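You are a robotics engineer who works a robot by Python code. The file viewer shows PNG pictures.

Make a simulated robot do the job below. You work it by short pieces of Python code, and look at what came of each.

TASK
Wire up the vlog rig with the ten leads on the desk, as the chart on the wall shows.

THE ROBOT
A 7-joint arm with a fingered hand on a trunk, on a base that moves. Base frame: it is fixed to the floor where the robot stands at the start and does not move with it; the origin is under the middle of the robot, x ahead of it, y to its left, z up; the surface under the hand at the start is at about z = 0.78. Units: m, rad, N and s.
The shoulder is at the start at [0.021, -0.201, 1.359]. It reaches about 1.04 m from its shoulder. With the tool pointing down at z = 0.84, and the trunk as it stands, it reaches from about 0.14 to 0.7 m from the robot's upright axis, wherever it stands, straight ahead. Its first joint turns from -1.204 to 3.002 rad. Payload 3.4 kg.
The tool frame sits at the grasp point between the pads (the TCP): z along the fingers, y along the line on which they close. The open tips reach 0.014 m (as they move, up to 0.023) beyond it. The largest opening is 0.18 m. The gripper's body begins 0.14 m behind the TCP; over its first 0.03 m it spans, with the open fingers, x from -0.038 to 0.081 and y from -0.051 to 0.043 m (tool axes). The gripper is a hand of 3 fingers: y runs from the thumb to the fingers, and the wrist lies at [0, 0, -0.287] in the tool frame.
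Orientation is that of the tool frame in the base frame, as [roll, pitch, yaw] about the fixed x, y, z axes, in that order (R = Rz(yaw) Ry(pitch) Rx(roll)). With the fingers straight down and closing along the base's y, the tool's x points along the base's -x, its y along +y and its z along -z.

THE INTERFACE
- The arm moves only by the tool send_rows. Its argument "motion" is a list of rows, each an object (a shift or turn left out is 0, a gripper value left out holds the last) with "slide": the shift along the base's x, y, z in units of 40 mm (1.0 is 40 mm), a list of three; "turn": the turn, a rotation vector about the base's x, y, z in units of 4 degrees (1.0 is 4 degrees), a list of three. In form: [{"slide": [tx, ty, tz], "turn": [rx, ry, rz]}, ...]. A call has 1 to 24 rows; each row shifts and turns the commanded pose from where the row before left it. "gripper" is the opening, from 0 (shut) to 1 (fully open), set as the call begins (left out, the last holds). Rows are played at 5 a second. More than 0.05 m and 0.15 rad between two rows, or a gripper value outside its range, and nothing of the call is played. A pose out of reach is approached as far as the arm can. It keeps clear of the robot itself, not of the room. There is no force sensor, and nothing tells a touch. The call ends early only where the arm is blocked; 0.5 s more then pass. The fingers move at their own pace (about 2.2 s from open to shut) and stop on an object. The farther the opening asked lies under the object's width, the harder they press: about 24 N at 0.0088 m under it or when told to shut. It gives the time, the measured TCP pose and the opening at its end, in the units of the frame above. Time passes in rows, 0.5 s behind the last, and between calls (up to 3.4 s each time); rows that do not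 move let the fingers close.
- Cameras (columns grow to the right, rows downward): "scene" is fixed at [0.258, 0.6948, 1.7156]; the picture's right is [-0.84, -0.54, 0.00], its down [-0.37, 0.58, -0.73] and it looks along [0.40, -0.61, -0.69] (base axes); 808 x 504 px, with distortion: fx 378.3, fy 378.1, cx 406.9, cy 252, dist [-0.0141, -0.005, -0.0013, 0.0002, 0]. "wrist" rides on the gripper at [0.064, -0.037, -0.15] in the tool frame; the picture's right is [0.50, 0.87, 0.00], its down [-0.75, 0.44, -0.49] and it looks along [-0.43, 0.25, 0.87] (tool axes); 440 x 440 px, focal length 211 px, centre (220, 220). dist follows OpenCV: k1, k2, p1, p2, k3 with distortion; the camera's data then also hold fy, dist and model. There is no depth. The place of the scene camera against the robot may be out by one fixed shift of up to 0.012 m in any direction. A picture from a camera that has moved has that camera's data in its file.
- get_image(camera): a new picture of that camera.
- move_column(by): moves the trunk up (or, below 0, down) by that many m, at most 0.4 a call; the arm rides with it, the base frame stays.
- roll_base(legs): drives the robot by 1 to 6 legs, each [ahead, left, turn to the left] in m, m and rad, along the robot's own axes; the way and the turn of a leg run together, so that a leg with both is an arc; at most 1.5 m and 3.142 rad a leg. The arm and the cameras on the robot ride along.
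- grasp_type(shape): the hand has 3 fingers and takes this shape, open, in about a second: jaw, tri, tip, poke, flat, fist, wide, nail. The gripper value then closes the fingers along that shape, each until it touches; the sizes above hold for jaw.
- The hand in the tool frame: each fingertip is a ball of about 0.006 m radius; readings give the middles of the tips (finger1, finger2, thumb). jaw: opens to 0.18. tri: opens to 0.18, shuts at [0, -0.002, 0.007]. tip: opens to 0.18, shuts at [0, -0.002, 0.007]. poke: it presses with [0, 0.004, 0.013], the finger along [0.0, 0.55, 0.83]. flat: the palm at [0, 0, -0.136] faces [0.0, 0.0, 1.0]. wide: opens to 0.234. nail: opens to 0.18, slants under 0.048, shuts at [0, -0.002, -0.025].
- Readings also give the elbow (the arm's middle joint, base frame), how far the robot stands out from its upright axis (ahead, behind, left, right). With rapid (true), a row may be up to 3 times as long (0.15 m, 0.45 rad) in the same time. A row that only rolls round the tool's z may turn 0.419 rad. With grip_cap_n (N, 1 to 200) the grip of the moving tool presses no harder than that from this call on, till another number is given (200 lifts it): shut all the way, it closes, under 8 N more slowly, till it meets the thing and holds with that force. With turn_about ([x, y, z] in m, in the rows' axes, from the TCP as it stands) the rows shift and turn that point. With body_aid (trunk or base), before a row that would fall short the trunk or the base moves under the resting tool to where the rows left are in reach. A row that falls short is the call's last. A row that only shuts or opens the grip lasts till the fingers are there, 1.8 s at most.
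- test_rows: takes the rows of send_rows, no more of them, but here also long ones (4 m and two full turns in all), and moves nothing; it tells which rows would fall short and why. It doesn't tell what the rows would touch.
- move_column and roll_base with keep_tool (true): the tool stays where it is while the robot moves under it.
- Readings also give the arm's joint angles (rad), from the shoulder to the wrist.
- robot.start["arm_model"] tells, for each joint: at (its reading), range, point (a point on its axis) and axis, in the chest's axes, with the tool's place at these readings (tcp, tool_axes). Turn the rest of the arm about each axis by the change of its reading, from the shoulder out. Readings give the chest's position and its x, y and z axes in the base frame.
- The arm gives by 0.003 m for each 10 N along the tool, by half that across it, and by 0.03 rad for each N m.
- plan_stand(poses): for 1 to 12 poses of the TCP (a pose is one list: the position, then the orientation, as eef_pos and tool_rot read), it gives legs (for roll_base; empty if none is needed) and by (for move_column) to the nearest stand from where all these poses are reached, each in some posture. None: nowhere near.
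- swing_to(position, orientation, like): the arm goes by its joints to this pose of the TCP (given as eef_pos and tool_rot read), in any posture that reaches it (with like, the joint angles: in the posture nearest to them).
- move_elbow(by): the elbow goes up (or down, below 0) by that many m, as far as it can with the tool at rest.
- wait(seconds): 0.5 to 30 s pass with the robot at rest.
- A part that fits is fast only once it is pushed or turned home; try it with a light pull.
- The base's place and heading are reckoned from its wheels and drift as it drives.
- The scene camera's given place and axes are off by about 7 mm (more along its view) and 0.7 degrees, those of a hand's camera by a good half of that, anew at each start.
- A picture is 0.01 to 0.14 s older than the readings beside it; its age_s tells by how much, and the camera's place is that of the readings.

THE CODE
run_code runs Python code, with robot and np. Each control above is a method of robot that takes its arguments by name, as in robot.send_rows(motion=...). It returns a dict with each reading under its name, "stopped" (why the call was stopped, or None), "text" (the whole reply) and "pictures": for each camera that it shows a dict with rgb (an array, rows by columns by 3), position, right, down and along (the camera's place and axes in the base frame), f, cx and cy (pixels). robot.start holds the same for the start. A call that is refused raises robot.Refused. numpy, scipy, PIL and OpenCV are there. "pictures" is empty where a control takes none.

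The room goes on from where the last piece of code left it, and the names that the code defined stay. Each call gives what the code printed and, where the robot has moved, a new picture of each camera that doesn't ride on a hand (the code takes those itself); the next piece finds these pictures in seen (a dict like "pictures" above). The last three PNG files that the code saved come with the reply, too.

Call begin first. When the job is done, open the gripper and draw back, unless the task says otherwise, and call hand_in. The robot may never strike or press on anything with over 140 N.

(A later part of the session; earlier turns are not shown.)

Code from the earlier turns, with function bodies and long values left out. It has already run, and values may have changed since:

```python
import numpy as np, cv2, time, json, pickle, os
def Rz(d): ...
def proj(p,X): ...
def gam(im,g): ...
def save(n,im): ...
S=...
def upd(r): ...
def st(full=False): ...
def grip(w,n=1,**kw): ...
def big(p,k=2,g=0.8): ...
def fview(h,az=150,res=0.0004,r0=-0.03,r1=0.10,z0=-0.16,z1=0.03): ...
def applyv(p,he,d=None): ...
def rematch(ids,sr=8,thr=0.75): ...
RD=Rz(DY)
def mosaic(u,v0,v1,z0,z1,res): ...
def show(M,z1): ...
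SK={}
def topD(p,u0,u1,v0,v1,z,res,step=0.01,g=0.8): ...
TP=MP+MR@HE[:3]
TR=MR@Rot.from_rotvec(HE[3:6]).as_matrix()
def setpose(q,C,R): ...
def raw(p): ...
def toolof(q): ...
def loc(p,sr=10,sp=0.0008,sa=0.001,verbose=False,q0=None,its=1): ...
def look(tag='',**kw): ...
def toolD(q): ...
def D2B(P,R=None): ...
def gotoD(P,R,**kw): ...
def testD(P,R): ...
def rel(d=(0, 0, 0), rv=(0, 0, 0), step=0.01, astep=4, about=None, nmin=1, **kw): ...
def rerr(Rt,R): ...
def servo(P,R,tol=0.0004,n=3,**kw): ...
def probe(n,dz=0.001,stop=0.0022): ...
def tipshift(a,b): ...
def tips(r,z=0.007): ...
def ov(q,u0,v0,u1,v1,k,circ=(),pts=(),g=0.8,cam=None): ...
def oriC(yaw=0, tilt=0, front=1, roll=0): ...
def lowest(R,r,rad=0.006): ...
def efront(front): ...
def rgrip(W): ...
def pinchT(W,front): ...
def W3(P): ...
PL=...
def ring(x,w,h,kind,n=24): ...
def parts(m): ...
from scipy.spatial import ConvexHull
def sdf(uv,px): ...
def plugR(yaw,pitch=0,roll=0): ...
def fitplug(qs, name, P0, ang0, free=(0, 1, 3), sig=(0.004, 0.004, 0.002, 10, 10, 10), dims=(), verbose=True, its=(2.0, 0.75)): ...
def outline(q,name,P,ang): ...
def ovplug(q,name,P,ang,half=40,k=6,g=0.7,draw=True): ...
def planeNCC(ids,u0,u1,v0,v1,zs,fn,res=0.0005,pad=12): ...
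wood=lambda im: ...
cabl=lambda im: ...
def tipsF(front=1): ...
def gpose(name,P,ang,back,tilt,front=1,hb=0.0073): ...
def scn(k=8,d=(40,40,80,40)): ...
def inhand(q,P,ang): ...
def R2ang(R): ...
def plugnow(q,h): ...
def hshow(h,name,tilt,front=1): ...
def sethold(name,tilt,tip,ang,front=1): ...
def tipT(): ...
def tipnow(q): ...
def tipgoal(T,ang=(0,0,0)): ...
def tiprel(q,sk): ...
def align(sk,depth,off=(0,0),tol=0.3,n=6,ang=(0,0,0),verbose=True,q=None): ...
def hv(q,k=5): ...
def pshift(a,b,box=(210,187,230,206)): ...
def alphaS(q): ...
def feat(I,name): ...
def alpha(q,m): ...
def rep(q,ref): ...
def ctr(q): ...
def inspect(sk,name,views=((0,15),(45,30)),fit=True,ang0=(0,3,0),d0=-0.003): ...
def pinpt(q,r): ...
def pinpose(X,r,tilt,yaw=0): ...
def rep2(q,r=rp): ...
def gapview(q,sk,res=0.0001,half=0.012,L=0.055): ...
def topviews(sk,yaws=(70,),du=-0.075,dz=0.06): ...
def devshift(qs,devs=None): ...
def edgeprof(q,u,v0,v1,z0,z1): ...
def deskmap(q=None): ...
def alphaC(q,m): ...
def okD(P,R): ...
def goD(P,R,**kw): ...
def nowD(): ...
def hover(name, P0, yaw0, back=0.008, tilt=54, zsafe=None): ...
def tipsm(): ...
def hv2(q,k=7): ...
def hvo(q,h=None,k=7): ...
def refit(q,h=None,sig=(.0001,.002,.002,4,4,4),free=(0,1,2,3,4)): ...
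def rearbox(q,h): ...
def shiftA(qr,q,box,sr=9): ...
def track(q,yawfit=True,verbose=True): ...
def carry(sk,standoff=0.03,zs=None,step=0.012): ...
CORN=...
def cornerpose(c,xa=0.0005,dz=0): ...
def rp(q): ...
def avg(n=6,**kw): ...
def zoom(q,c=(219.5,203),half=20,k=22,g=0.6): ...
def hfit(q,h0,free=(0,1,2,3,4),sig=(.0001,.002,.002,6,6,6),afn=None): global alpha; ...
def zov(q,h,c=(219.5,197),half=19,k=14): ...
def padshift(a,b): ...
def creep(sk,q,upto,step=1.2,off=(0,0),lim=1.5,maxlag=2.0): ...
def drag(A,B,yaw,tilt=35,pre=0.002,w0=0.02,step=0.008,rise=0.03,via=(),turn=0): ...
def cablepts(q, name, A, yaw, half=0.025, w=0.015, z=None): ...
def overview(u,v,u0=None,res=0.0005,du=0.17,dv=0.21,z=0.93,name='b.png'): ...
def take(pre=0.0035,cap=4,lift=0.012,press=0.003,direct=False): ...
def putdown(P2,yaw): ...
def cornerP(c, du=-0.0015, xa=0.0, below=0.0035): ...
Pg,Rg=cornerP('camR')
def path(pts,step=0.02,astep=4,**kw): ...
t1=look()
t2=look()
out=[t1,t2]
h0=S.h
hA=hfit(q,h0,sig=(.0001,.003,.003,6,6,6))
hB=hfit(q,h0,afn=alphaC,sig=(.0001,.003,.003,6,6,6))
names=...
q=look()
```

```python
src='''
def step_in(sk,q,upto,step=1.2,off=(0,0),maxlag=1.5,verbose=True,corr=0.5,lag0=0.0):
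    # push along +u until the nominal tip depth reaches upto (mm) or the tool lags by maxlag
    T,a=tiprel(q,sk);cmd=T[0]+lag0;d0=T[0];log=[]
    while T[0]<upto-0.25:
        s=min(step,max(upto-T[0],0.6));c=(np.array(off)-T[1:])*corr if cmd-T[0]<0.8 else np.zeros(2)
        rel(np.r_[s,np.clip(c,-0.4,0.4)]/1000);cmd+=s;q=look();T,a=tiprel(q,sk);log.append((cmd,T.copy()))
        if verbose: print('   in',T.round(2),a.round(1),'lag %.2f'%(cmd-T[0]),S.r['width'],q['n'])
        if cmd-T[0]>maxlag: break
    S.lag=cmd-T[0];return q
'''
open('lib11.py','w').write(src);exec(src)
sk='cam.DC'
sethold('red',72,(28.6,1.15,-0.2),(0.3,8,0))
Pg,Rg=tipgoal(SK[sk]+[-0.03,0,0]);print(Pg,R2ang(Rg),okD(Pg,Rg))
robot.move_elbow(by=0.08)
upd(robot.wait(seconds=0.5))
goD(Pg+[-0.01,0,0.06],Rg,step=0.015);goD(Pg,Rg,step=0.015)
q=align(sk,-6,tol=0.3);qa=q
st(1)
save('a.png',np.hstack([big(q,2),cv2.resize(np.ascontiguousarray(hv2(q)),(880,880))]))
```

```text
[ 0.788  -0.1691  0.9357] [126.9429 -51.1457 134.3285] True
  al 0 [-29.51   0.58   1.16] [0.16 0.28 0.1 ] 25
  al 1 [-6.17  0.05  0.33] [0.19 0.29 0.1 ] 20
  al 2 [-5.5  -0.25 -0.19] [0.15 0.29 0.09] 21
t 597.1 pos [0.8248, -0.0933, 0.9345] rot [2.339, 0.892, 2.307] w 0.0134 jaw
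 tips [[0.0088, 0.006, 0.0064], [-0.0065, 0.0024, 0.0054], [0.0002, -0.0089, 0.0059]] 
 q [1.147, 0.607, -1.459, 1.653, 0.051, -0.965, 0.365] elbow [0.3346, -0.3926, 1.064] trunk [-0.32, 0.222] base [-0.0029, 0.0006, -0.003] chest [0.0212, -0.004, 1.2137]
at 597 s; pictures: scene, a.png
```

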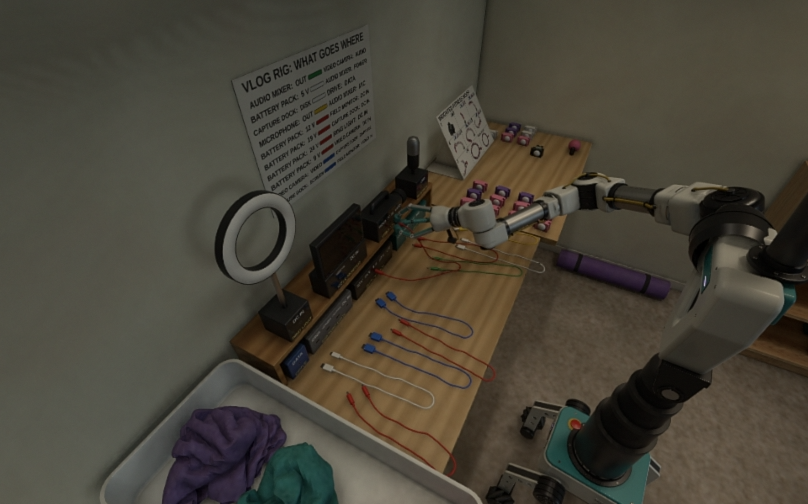

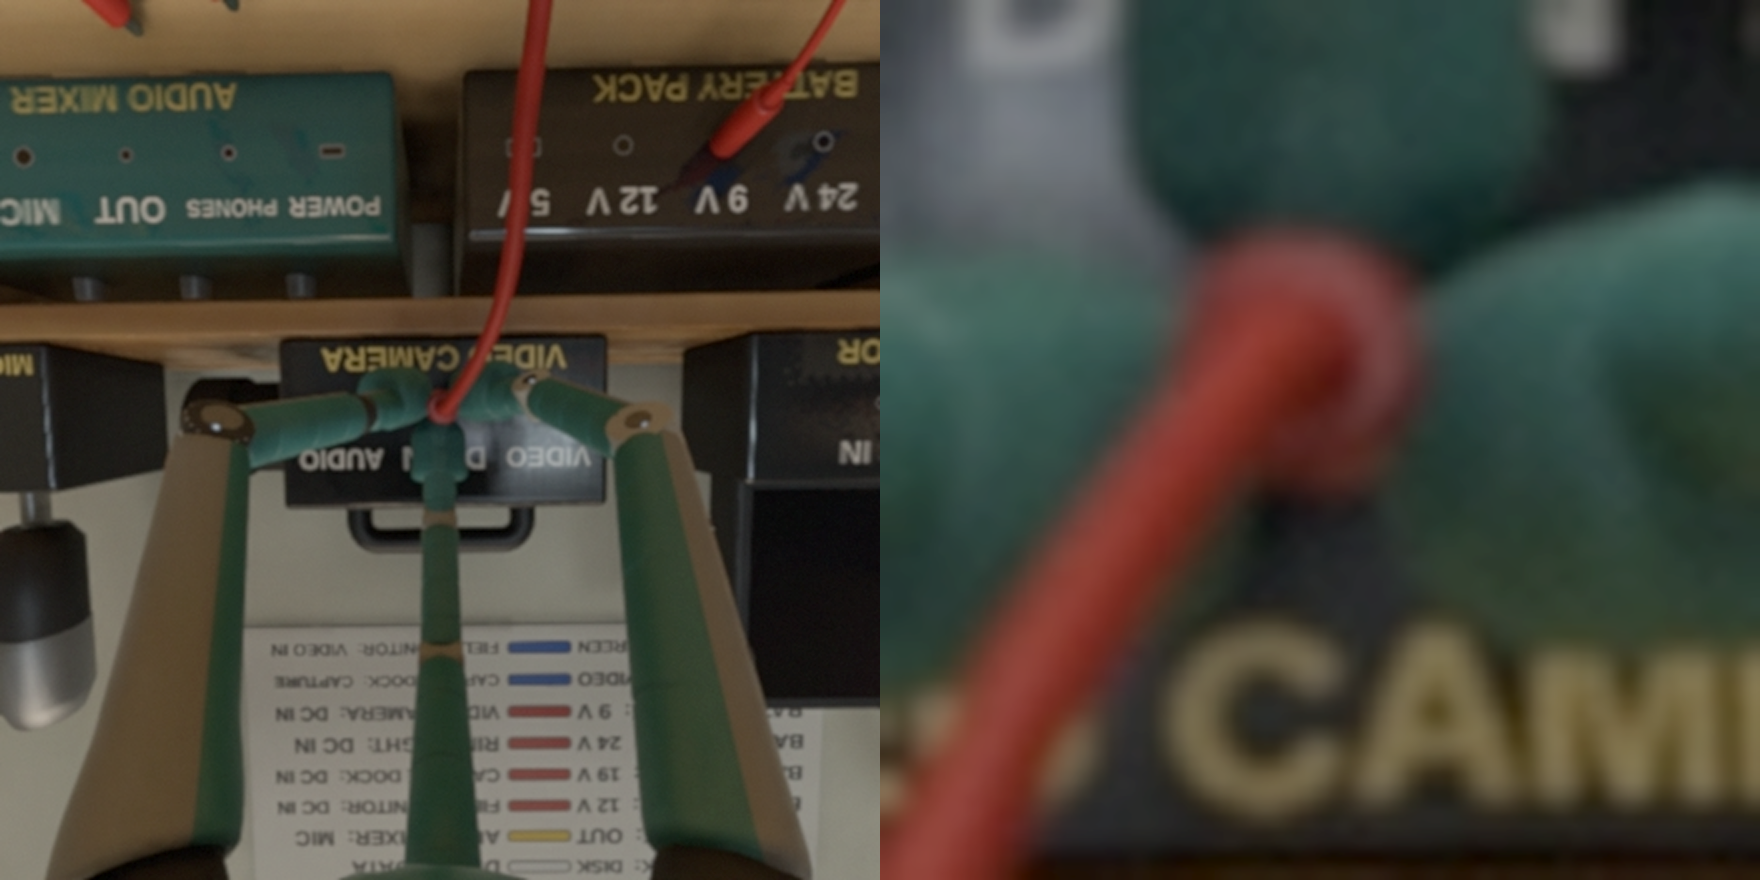

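```python
qv=avg(8)
def mkh(rear,ang,name,tilt,front=1):
    R=oriC(0,tilt,front);Rp=R.T@plugR(*ang);r=R.T@(np.array(rear)/1000)
    return (r+Rp[:,0]*PL[name]['L'],Rp)
hs=[mkh((-6.1,0.7,-5.1),(0,8,0),'red',72),mkh((-6.1,0.7,-5.1),(-1,3,0),'red',72)]
save('a.png',np.hstack([zov(qv,h) for h in hs]))
save('b.png',zoom(qv))
print(tipsF())
```

```text
Traceback (most recent call last):
  File "code91", line 7, in <module>
    save('b.png',zoom(qv))
    ~~~~^^^^^^^^^^^^^^^^^^
ValueError: setting an array element with a sequence. The requested array has an inhomogeneous shape after 1 dimensions. The detected shape was (2,) + inhomogeneous part.
at 597 s; pictures: a.png
```

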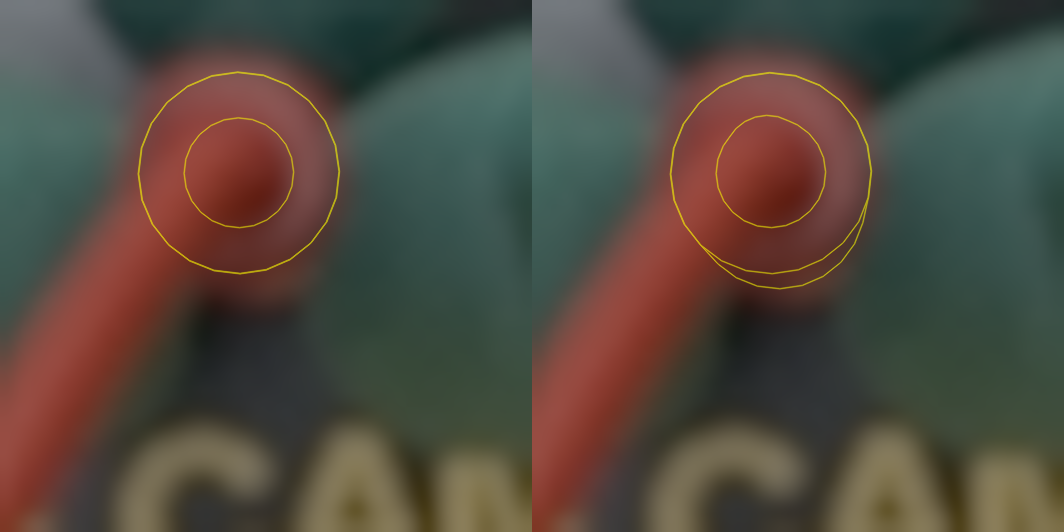

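```python
S.h=mkh((-6.1,0.8,-4.3),(-2.5,0.5,0),'red',72);print(hshow(S.h,'red',72))
print(tiprel(q,sk))
q=align(sk,-6,tol=0.3)
qv2=avg(8)
save('a.png',np.hstack([zov(qv,S.h),zov(qv2,S.h)]))
print(tipsF(),S.r['width'])
```

```text
tip [28.37 -0.7  -4.  ] rear [-6.1  0.8 -4.3] ang [-2.5  0.5 -0. ]
(array([-6.2511, -2.1025, -3.9199]), array([-2.6587, -7.2027, -0.2927]))
  al 0 [-6.24 -2.1  -3.93] [-2.66 -7.21 -0.29] 21
  al 1 [-6.41 -0.52 -0.32] [-0.21 -0.22 -0.29] 20
  al 2 [-5.49  0.74  0.16] [-0.22 -0.19 -0.24] 17
  al 3 [-5.91  0.15 -0.35] [-0.23 -0.18 -0.25] 18
  al 4 [-6.24 -0.58  0.1 ] [-0.22 -0.19 -0.25] 17
  al 5 [-6.25 -0.61  0.11] [-0.22 -0.18 -0.26] 17
  al 6 [-6.18  0.07  0.61] [-0.2  -0.2  -0.25] 18
[[-4.6, -9.6, 6.4], [6.8, 1.2, 5.4], [-4.6, 7.6, 5.9]] 0.0133
at 603 s; pictures: scene, a.png
```

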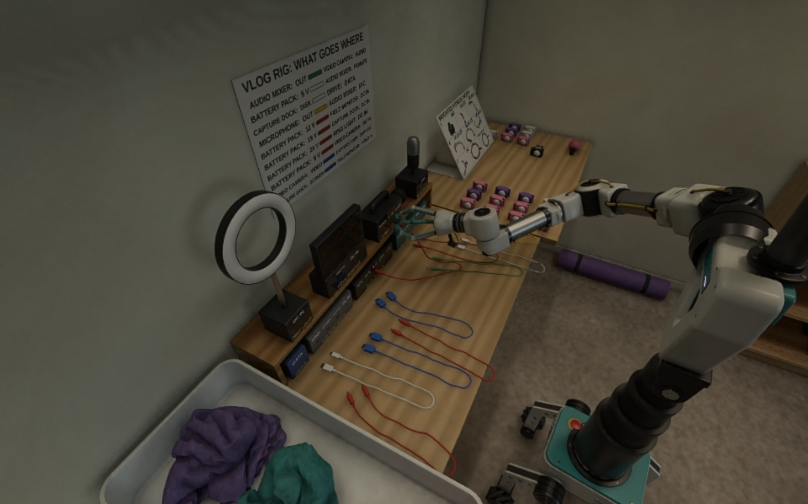

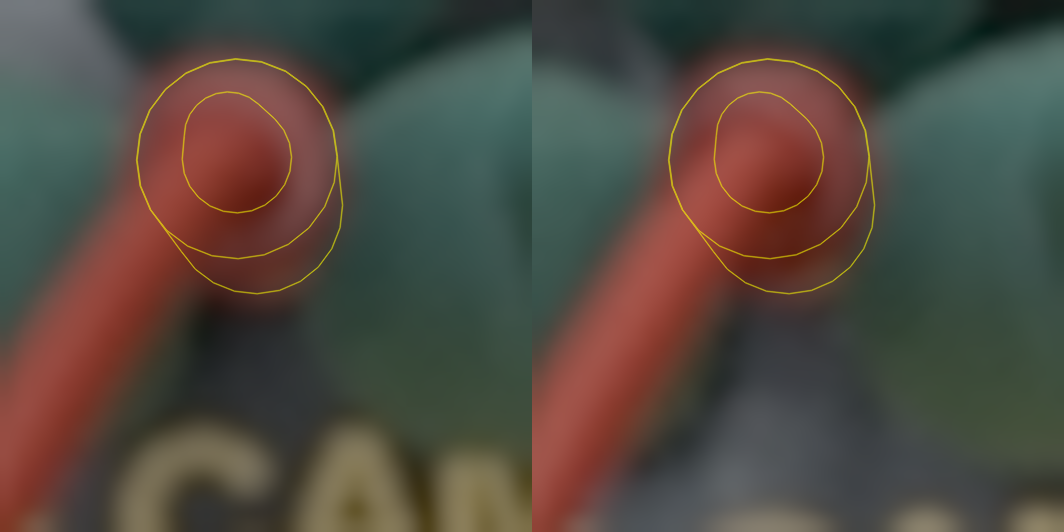

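```python
q=step_in(sk,q,6,step=1.3,maxlag=1.6)
qv3=avg(4)
save('a.png',np.hstack([zov(qv2,S.h),zov(qv3,S.h)]))
print(tipsF(),S.r['width'])
```

```text
in [-4.76  0.36  0.14] [-0.2 -0.2 -0.2] lag -0.13 0.0133 16
   in [-3.18  0.42 -0.56] [-0.2 -0.2 -0.2] lag -0.41 0.0133 16
   in [-1.9   0.77 -0.05] [-0.2 -0.2 -0.3] lag -0.38 0.0133 15
   in [-0.88 -0.21 -0.44] [-0.2 -0.2 -0.2] lag -0.11 0.0133 13
   in [-0.4  -0.23 -0.05] [-0.2 -0.2 -0.3] lag 0.71 0.0133 14
   in [ 1.02  0.58 -0.06] [-0.2 -0.2 -0.2] lag 0.60 0.0133 14
   in [ 2.56  0.06 -0.32] [-0.1 -0.3 -0.2] lag 0.35 0.0135 14
   in [ 3.87 -0.2  -0.12] [-0.1 -0.4 -0.2] lag 0.34 0.0133 12
   in [ 4.55 -0.46 -0.15] [-0.1 -0.3 -0.2] lag 0.97 0.0132 12
   in [ 4.86 -0.2   0.47] [-0.2 -0.3 -0.3] lag 1.96 0.0136 13
[[-5.6, -8.7, 5.9], [6.1, 0.1, 3.9], [-5.1, 7.3, 5.2]] 0.0136
at 611 s; pictures: scene, a.png
```

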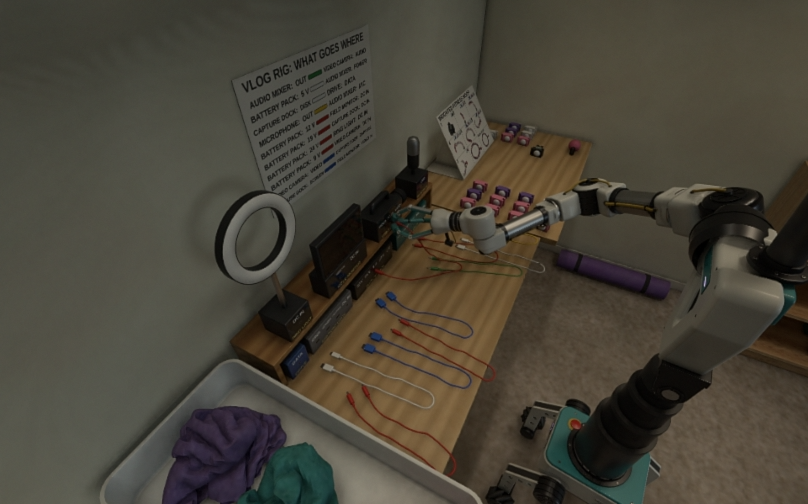

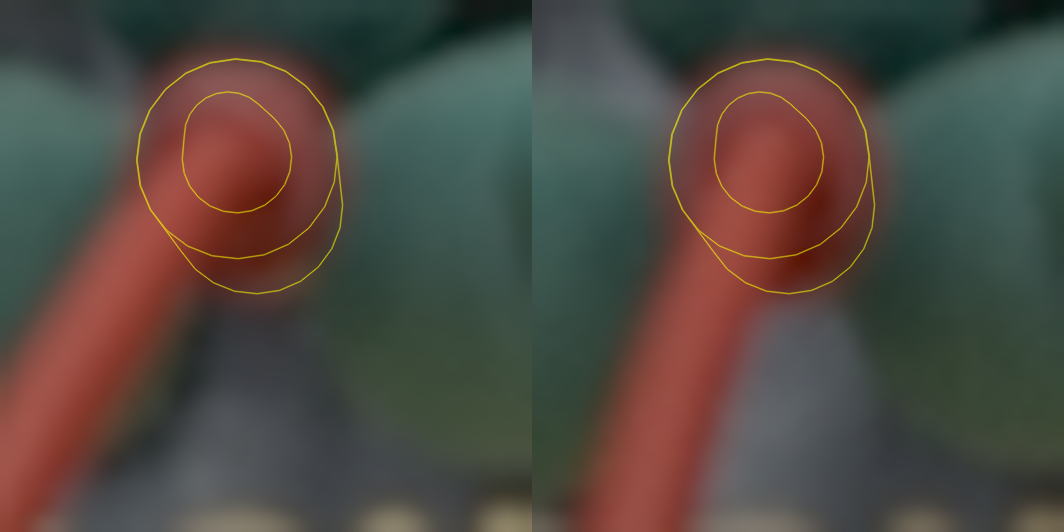

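```python
q=step_in(sk,q,13,step=1.5,maxlag=6.0,lag0=S.lag,off=(-0.3,0))
qv4=avg(4)
save('a.png',np.hstack([zov(qv3,S.h),zov(qv4,S.h)]))
print(tipsF(),S.r['width'])
```

```text
in [ 6.25 -0.26  0.24] [-0.2 -0.4 -0.3] lag 2.07 0.0136 13
   in [ 7.19 -0.14  0.64] [-0.2 -0.4 -0.3] lag 2.62 0.0134 11
   in [ 7.83 -0.29  0.47] [-0.1 -0.4 -0.3] lag 3.49 0.0135 11
   in [ 8.62 -0.21  0.46] [-0.  -0.3 -0.3] lag 4.19 0.0135 12
   in [11.4  -0.28  0.53] [-0.  -0.3 -0.3] lag 2.92 0.0131 12
   in [12.21 -0.16  0.58] [-0.1 -0.3 -0.3] lag 3.60 0.0133 12
   in [12.39 -0.08  0.61] [-0.1 -0.3 -0.3] lag 4.21 0.0133 12
   in [12.42 -0.06  0.63] [-0.1 -0.3 -0.3] lag 4.80 0.0133 12
   in [12.71  0.02  0.68] [-0.  -0.3 -0.3] lag 5.10 0.0134 11
   in [12.81  0.01  0.69] [-0.1 -0.3 -0.3] lag 5.60 0.0134 11
[[-5.6, -8.7, 5.9], [5.4, -0.2, 4.3], [-5.1, 7.9, 5.5]] 0.0134
at 620 s; pictures: scene, a.png
```

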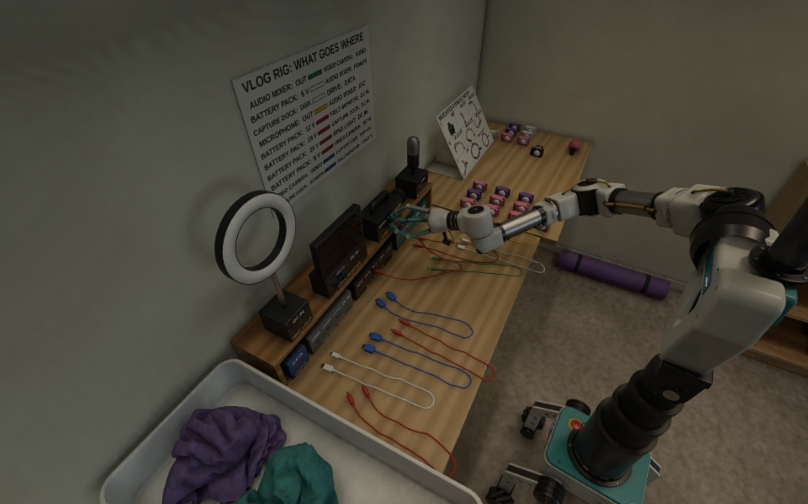

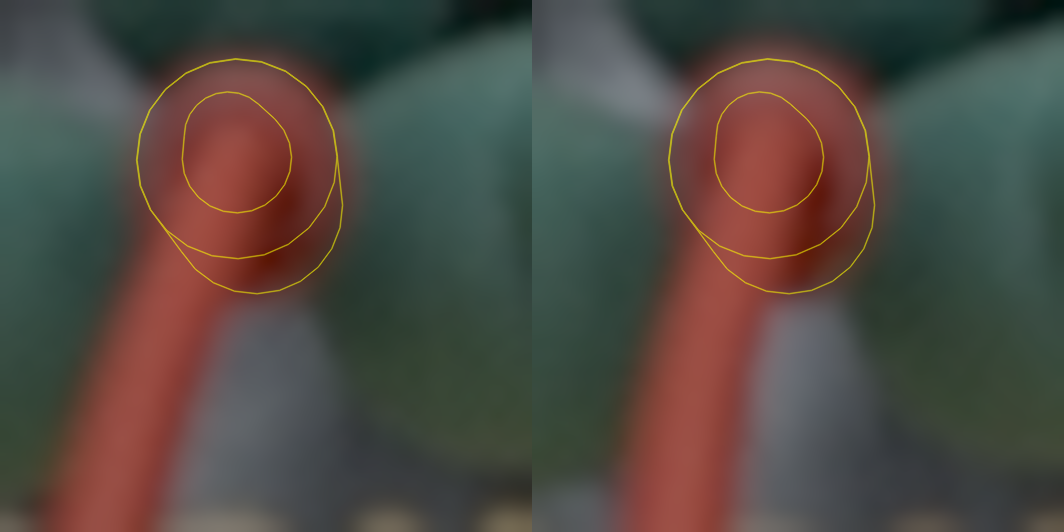

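```python
rel([-0.0052,0,0]);q=look();print(tiprel(q,sk))
grip(0.034,n=3,grip_cap_n=5);rel([-0.015,0,0.003]);q=look()
grip(0.06,n=3);rel([-0.02,0,0.04],step=0.015)
out=inspect(sk,'red',views=((0,25),),fit=False)
print(type(out),len(out) if hasattr(out,'__len__') else '')
q=S.q
save('a.png',big(q,2)[::-1,::-1]); 
g=gapview(q,sk);print(type(g)); save('b.png',g)
```

```text
(array([12.0557, -0.1488,  0.5158]), array([-0.0776, -0.3247, -0.3306]))
<class 'list'> 1
<class 'numpy.ndarray'>
at 628 s; pictures: scene, a.png, b.png
```

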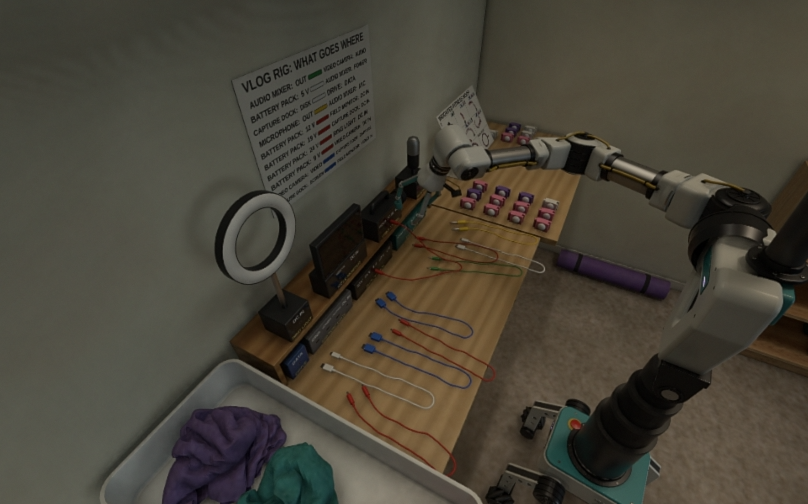

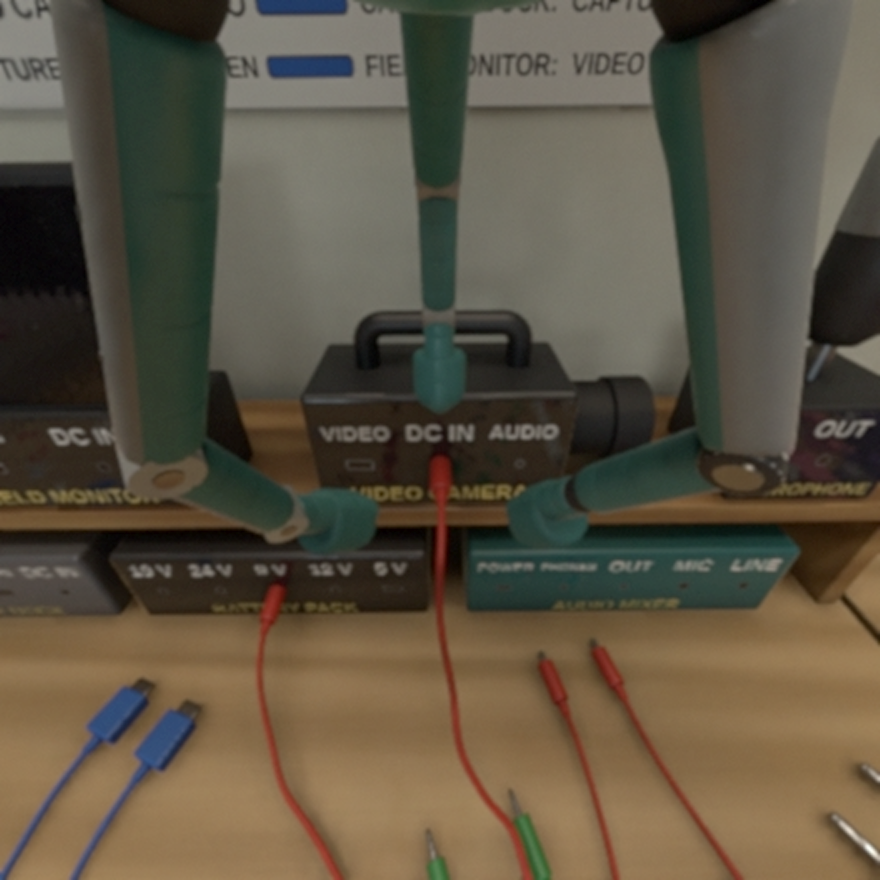

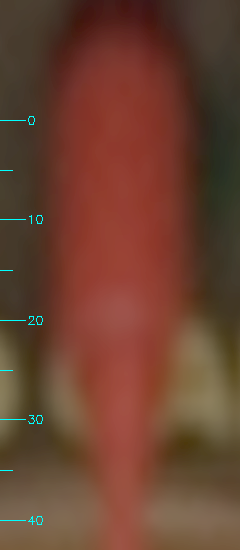

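```python
rel([-0.05,0,0.03],step=0.025)
r=overview(0.66,-0.26)
print(type(r)); st(1)
save('a.png',big(S.q,2)[::-1,::-1])
```

```text
<class 'dict'>
t 632.4 pos [0.6818, -0.1969, 0.9286] rot [3.098, 0.07, 2.711] w 0.1189 jaw
 tips [[0.0568, 0.033, 0.0074], [-0.0573, 0.0331, 0.0078], [-0.0004, -0.0658, 0.0069]] 
 q [1.504, 0.663, -1.389, 1.581, 1.412, -1.618, -0.241] elbow [0.3567, -0.413, 1.1821] trunk [-0.32, 0.222] base [-0.0029, 0.0006, -0.003] chest [0.0208, -0.0056, 1.2137]
at 632 s; pictures: scene, b.png, a.png
```

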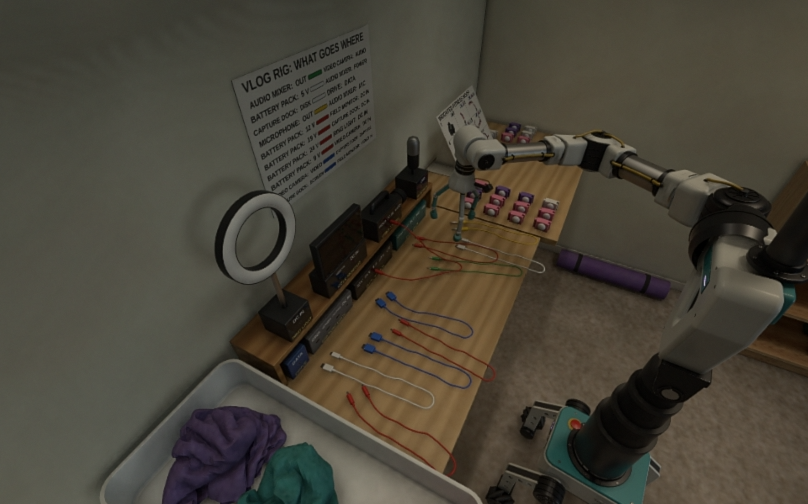

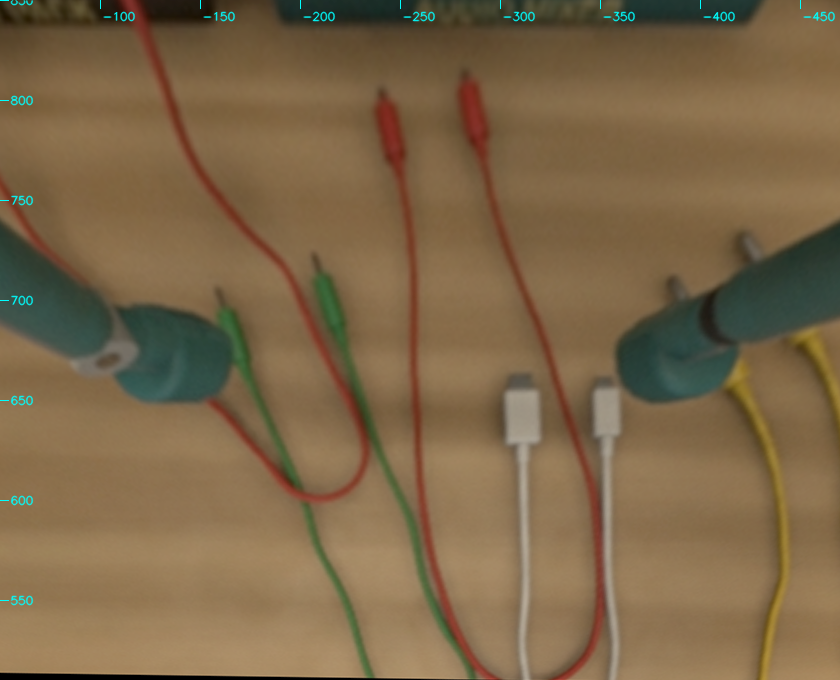

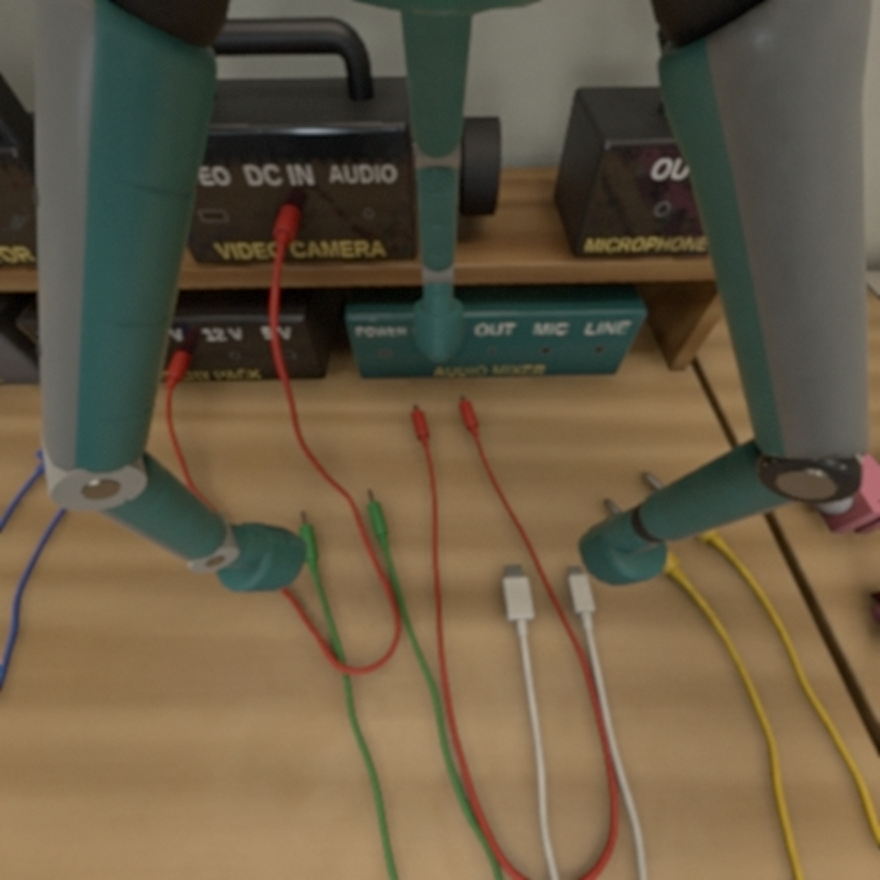

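```python
q1,q2=hover('red',(0.797,-0.243),10,back=0.012,tilt=46)
P,a=S.plug
save('a.png',np.hstack([ovplug(q1,'red',P,a)[::-1,::-1],ovplug(q2,'red',P,a)[::-1,::-1]]))
save('b.png',big(q2,2)[::-1,::-1]);st(1)
```

```text
fit red [ 795.9  -242.39  786.8    12.79    0.      0.  ]  rms 0.142
t 637.3 pos [0.8001, -0.1701, 0.8294] rot [2.662, 0.674, 2.768] w 0.0278 jaw
 tips [[0.0171, 0.0098, 0.007], [-0.0167, 0.0096, 0.0068], [0.0005, -0.0213, 0.0062]] 
 q [1.121, 0.757, -1.412, 1.609, 0.618, -0.75, -0.215] elbow [0.3056, -0.4402, 1.0691] trunk [-0.32, 0.222] base [-0.0029, 0.0006, -0.003] chest [0.0207, -0.0056, 1.2134]
at 637 s; pictures: scene, a.png, b.png
```

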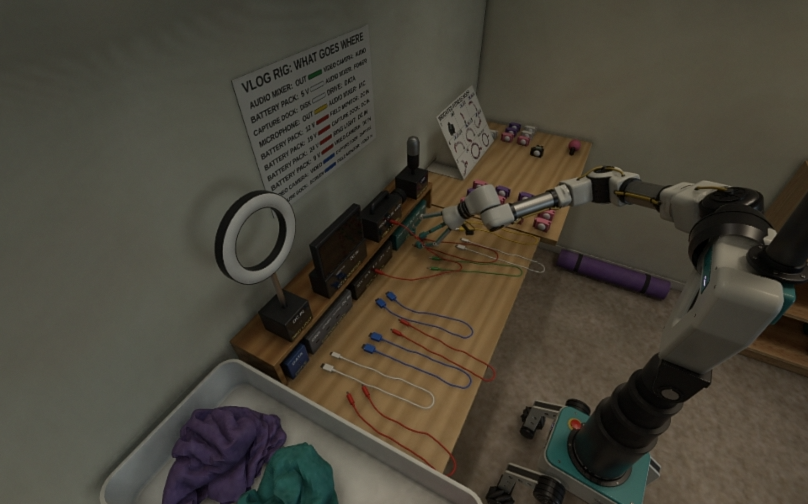

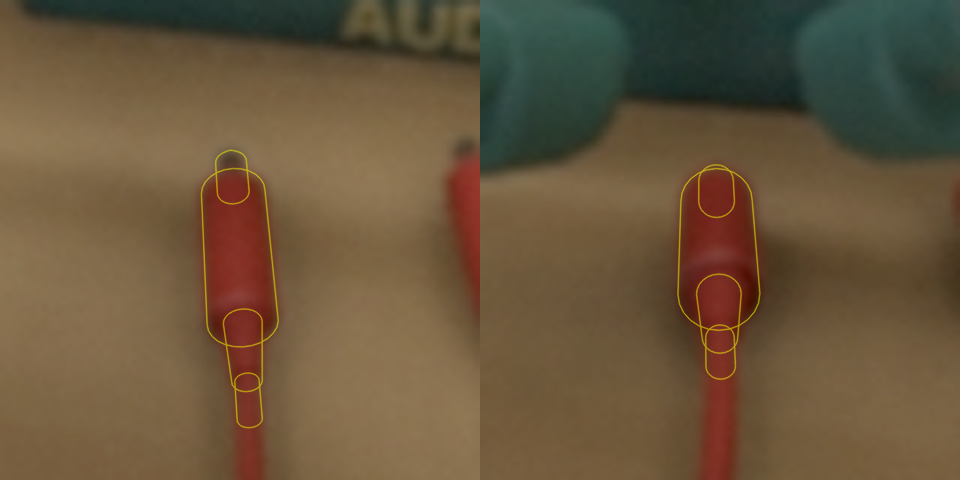

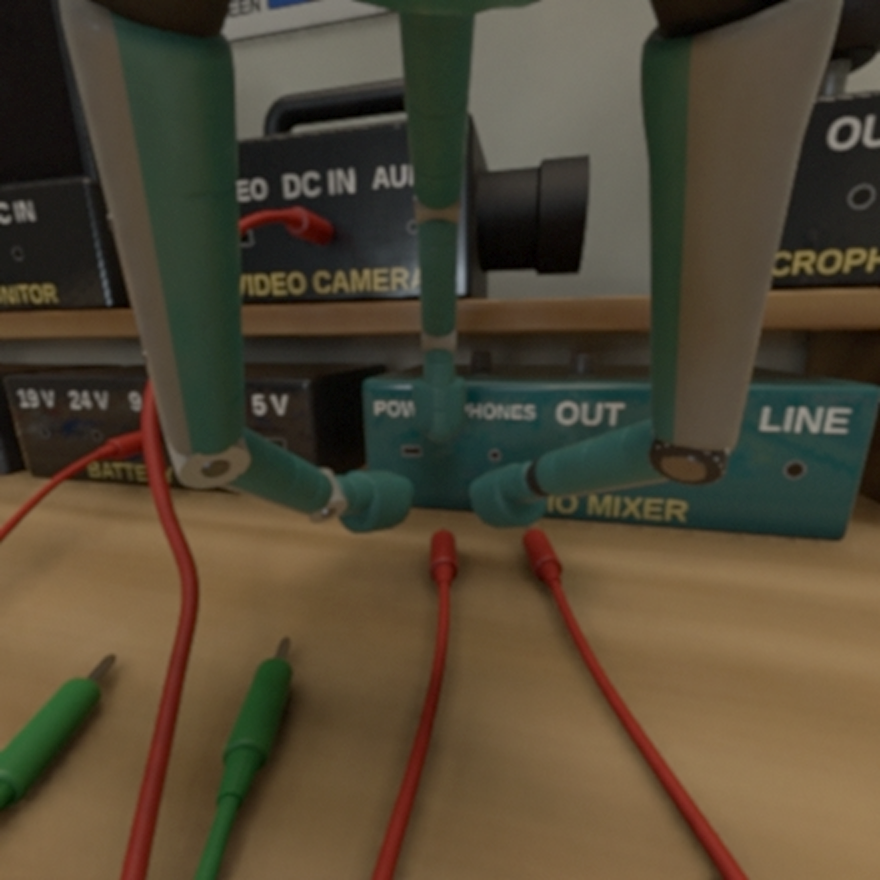

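```python
im=take(cap=4.5);save('a.png',im)
```

```text
shut [ 0.3 -0.4 -0.9] 0.0129 [[-5.5, -11.3, 6.6], [7.1, -0.4, 4.6], [-5.6, 9.1, 5.9]]
 pressed [ 0.4 -0.4 -0.9] 0.0112 [[-4.6, -10.0, 7.0], [7.0, 0.6, 5.7], [-5.2, 9.4, 6.8]]
 lifted [0.8 1.1 9.4] 0.0107 [[-5.5, -9.6, 7.2], [7.0, 0.6, 5.7], [-6.5, 10.0, 6.4]]
 on desk tip [ 23.92   0.6  -10.7 ] rear [-10.58   0.74 -10.4 ] ang [-0.23 -0.5   0.12] [1.4305 0.282  0.    ]
 track [-2.39 -1.96  0.89] tip [ 23.97  -0.76 -12.33] rear [-10.53  -0.45 -12.02] ang [-0.53 -0.5   0.12]
at 646 s; pictures: scene, a.png
```

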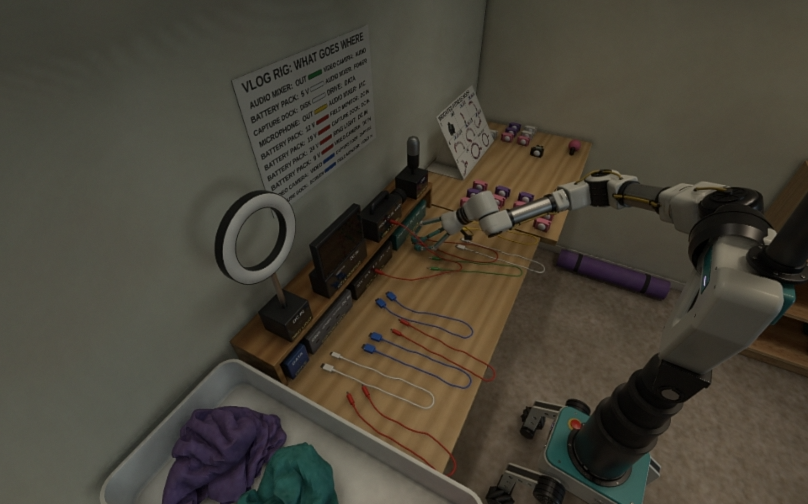

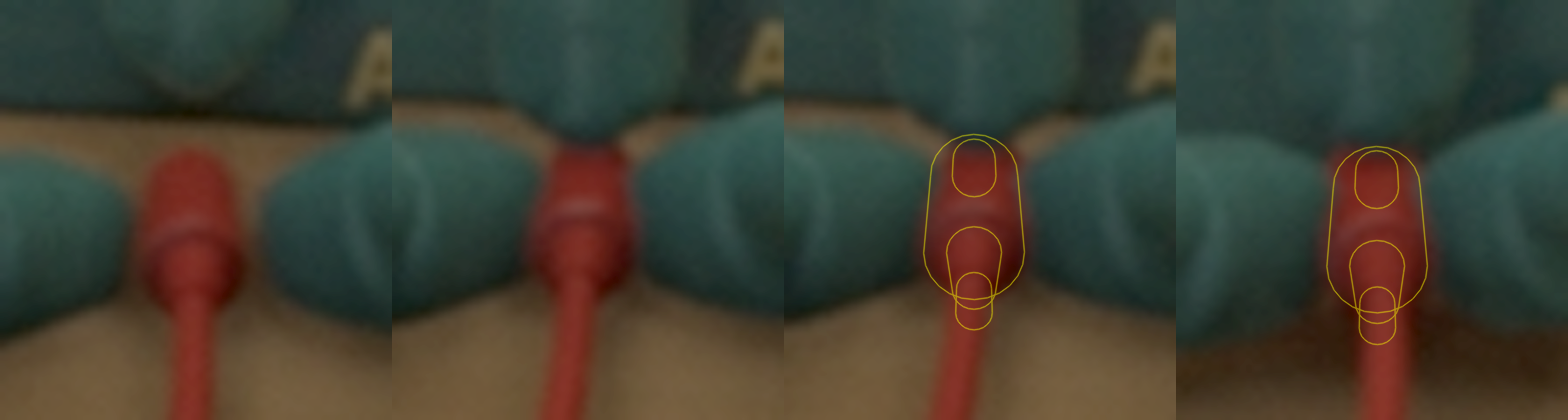

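```python
sk='bat.12'
P,R=nowD();print(P)
Pg,Rg=tipgoal(SK[sk]+[-0.025,0,0]);print(Pg,okD(Pg,Rg))
w=[(np.array([0.765,-0.25,0.825]),R),(np.array([0.69,-0.25,0.84]),oriC(10,46,1)),(np.array([0.66,-0.2,0.845]),oriC(8,46,1)),(np.array([0.675,-0.13,0.84]),oriC(5,46,1))]
path(w,step=0.015)
q=look();h=track(q);print(tipsF(),S.r['width'])
save('a.png',np.hstack([big(q,2)[::-1,::-1],cv2.resize(np.ascontiguousarray(hvo(q,h)),(880,880))]))
```

```text
[ 0.7831 -0.2452  0.8058]
[ 0.7893 -0.0866  0.8289] True
 track [-1.82 -0.05  0.75] tip [ 24.01   1.45 -10.76] rear [-10.45  -0.09 -10.46] ang [ 2.56 -0.51  0.1 ]
[[-5.5, -9.6, 7.2], [7.0, 0.6, 5.7], [-5.1, 9.4, 6.5]] 0.0111
at 650 s; pictures: scene, a.png
```

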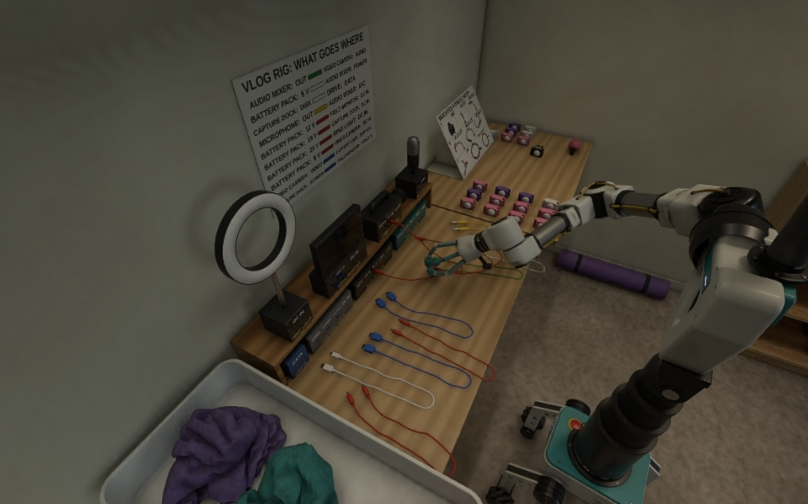

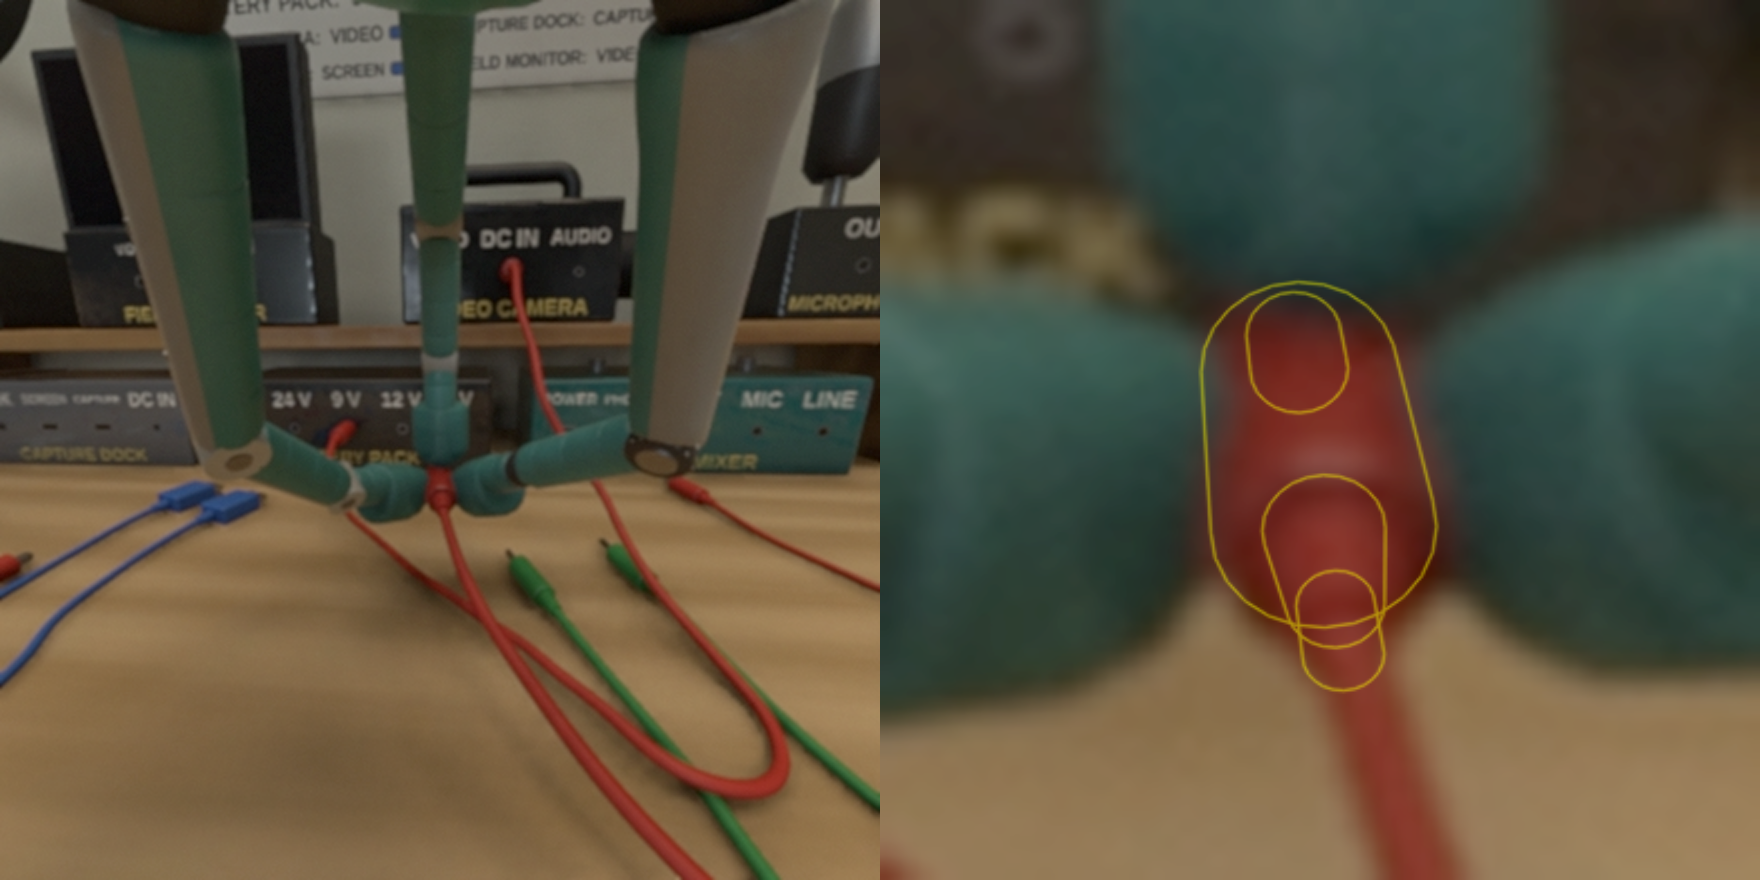

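```python
sethold('red',46,(24,0.8,-10.3),(1.5,2,0))
Pg,Rg=tipgoal(SK[sk]+[-0.012,0,0])
path([(np.array([0.72,-0.095,0.835]),Rg),(Pg+[-0.01,0,0.0],Rg),(Pg,Rg)],step=0.015)
qv=avg(8);print(tiprel(qv,sk),tipsF(),S.r['width'])
def zz(q,h=None,c=(219.5,197),half=22,k=16,g=0.65):
    u0,v0=c[0]-half,c[1]-half;n=2*half*k
    M=np.array([[1/k,0,u0],[0,1/k,v0]]);im=cv2.warpAffine(q['rgb'].astype(np.float32),M,(n,n),flags=cv2.INTER_LANCZOS4|cv2.WARP_INVERSE_MAP)
    im=np.ascontiguousarray(gam(im.clip(0,255),g))
    if h is not None:
        P,a=plugnow(q,h);m=PL[S.name];R=plugR(*a);o=im.copy()
        for x,w_,h_,col in ((0,m['W'],m['H'],(255,255,0)),(-m['L'],m['W'],m['H'],(0,255,255)),(m['tl'],m['tw'],m['th'],(255,255,255))):
            uv=proj(q,(ring(x,w_,h_,m['kind'])@R.T+P)@RD.T);uv=uv[ConvexHull(uv).vertices]
            cv2.polylines(o,[((uv-[u0,v0])*k*16).round().astype(np.int32)],True,col,1,cv2.LINE_AA,4)
        im=cv2.addWeighted(im,0.4,o,0.6,0)
    return im[::-1,::-1]
save('a.png',np.hstack([zz(qv),zz(qv,S.h)]))
```

```text
(array([-13.6732,  -1.6435,   0.6416]), array([ 0.0816,  0.1051, -0.2398])) [[-5.5, -9.6, 7.2], [7.0, 0.6, 5.7], [-5.1, 9.4, 6.5]] 0.0111
at 653 s; pictures: scene, a.png
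```

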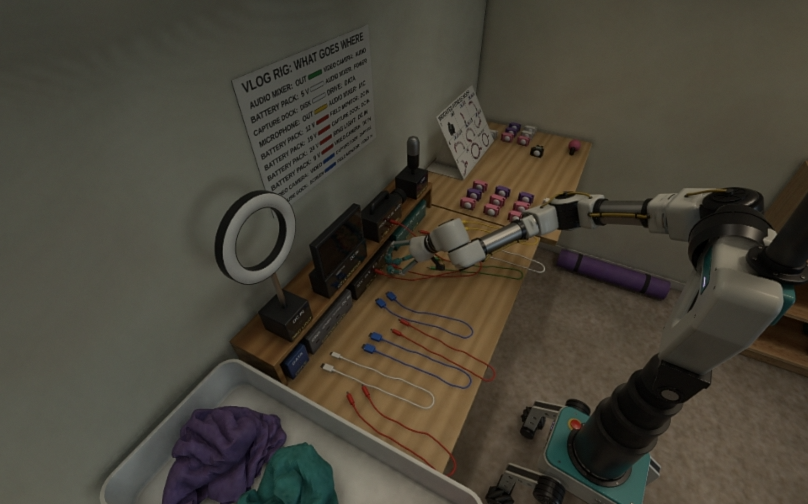

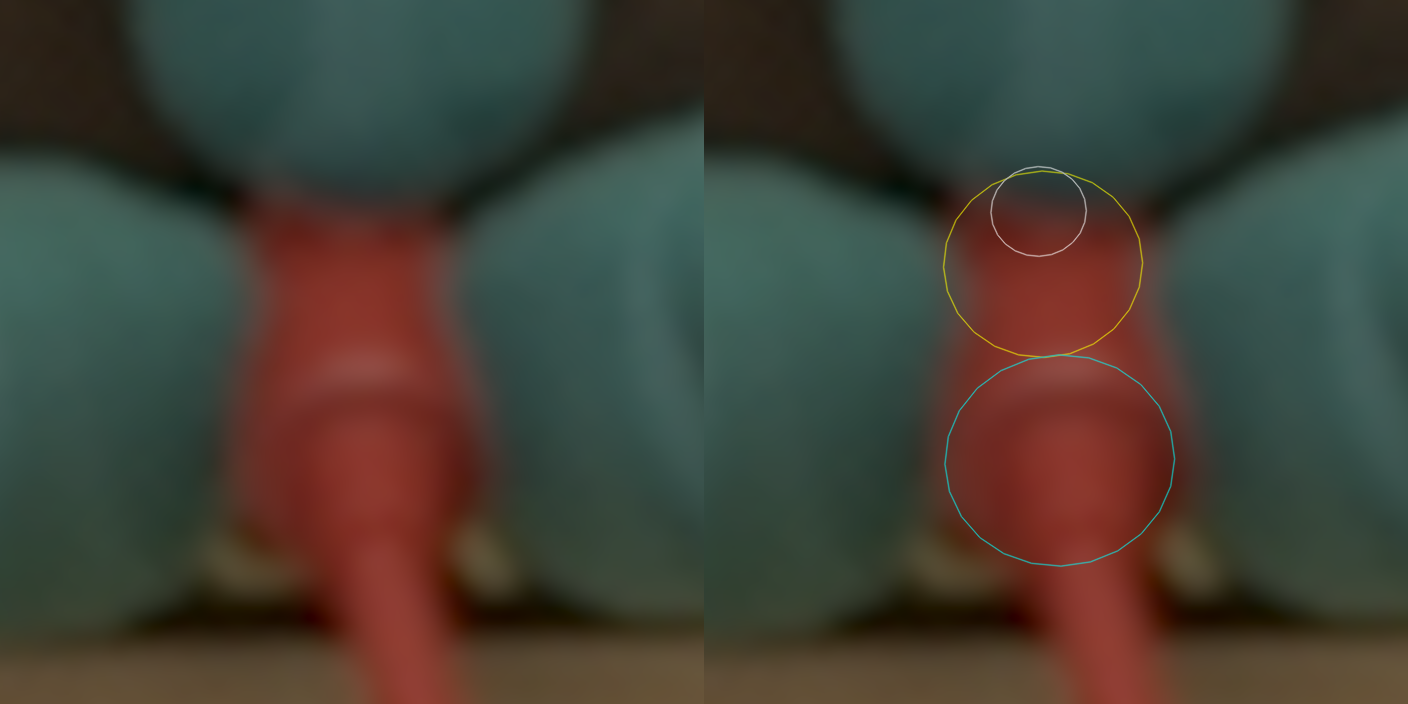

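```python
src='''
def feed(sk,q,upto=3.0,step=1.1,off=(0,0),lim=1.6,maxlag=1.3):
    # feed a pinched plug forward; watch the plug's rear in the picture
    ref=q;box=rearbox(q,S.h);T,a=tiprel(q,sk);cmd=T[0];S.fq=[q]
    while T[0]<upto-0.3:
        s=min(step,max(upto-T[0],0.6));c=(np.array(off)-T[1:])*0.5
        rel(np.r_[s,np.clip(c,-0.4,0.4)]/1000);cmd+=s;q=look();T,a=tiprel(q,sk);sh=shiftA(ref,q,box,5);S.fq.append(q)
        print('   fd',T.round(2),'lag %.2f'%(cmd-T[0]),'shift',sh.round(2),S.r['width'],q['n'])
        if cmd-T[0]>maxlag or not np.linalg.norm(sh[:2])<lim: print('   stop');break
    S.lag=cmd-T[0];return q
'''
open('lib11.py','a').write(src);exec(src)
sethold('red',46,(24,0.4,-9.9),(1.0,2.6,0))
q=align(sk,-3,tol=0.45,n=3,q=qv)
q=feed(sk,q,3.0)
save('a.png',np.hstack([zz(S.fq[0],k=10),zz(S.fq[-3],k=10),zz(q,k=10)]))
```

```text
al 0 [-13.67  -2.04   1.04] [-0.42  0.71 -0.26] 15
  al 1 [-2.4   0.42  0.14] [ 0.06 -0.04  0.14] 15
   fd [-2.3   0.61  0.35] lag 1.00 shift [-0.16  0.03  0.99] 0.0131 15
   fd [-0.59  0.72 -0.49] lag 0.39 shift [-0.11  0.01  0.99] 0.0131 15
   fd [-0.02  0.48 -0.68] lag 0.91 shift [-0.11  0.04  0.99] 0.0131 15
   fd [ 1.24  0.46 -0.07] lag 0.76 shift [-0.68 -0.81  0.97] 0.0132 15
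   fd [ 2.45  0.09 -0.22] lag 0.65 shift [-1.41 -1.42  0.95] 0.0131 15
   stop
at 656 s; pictures: scene, a.png
```

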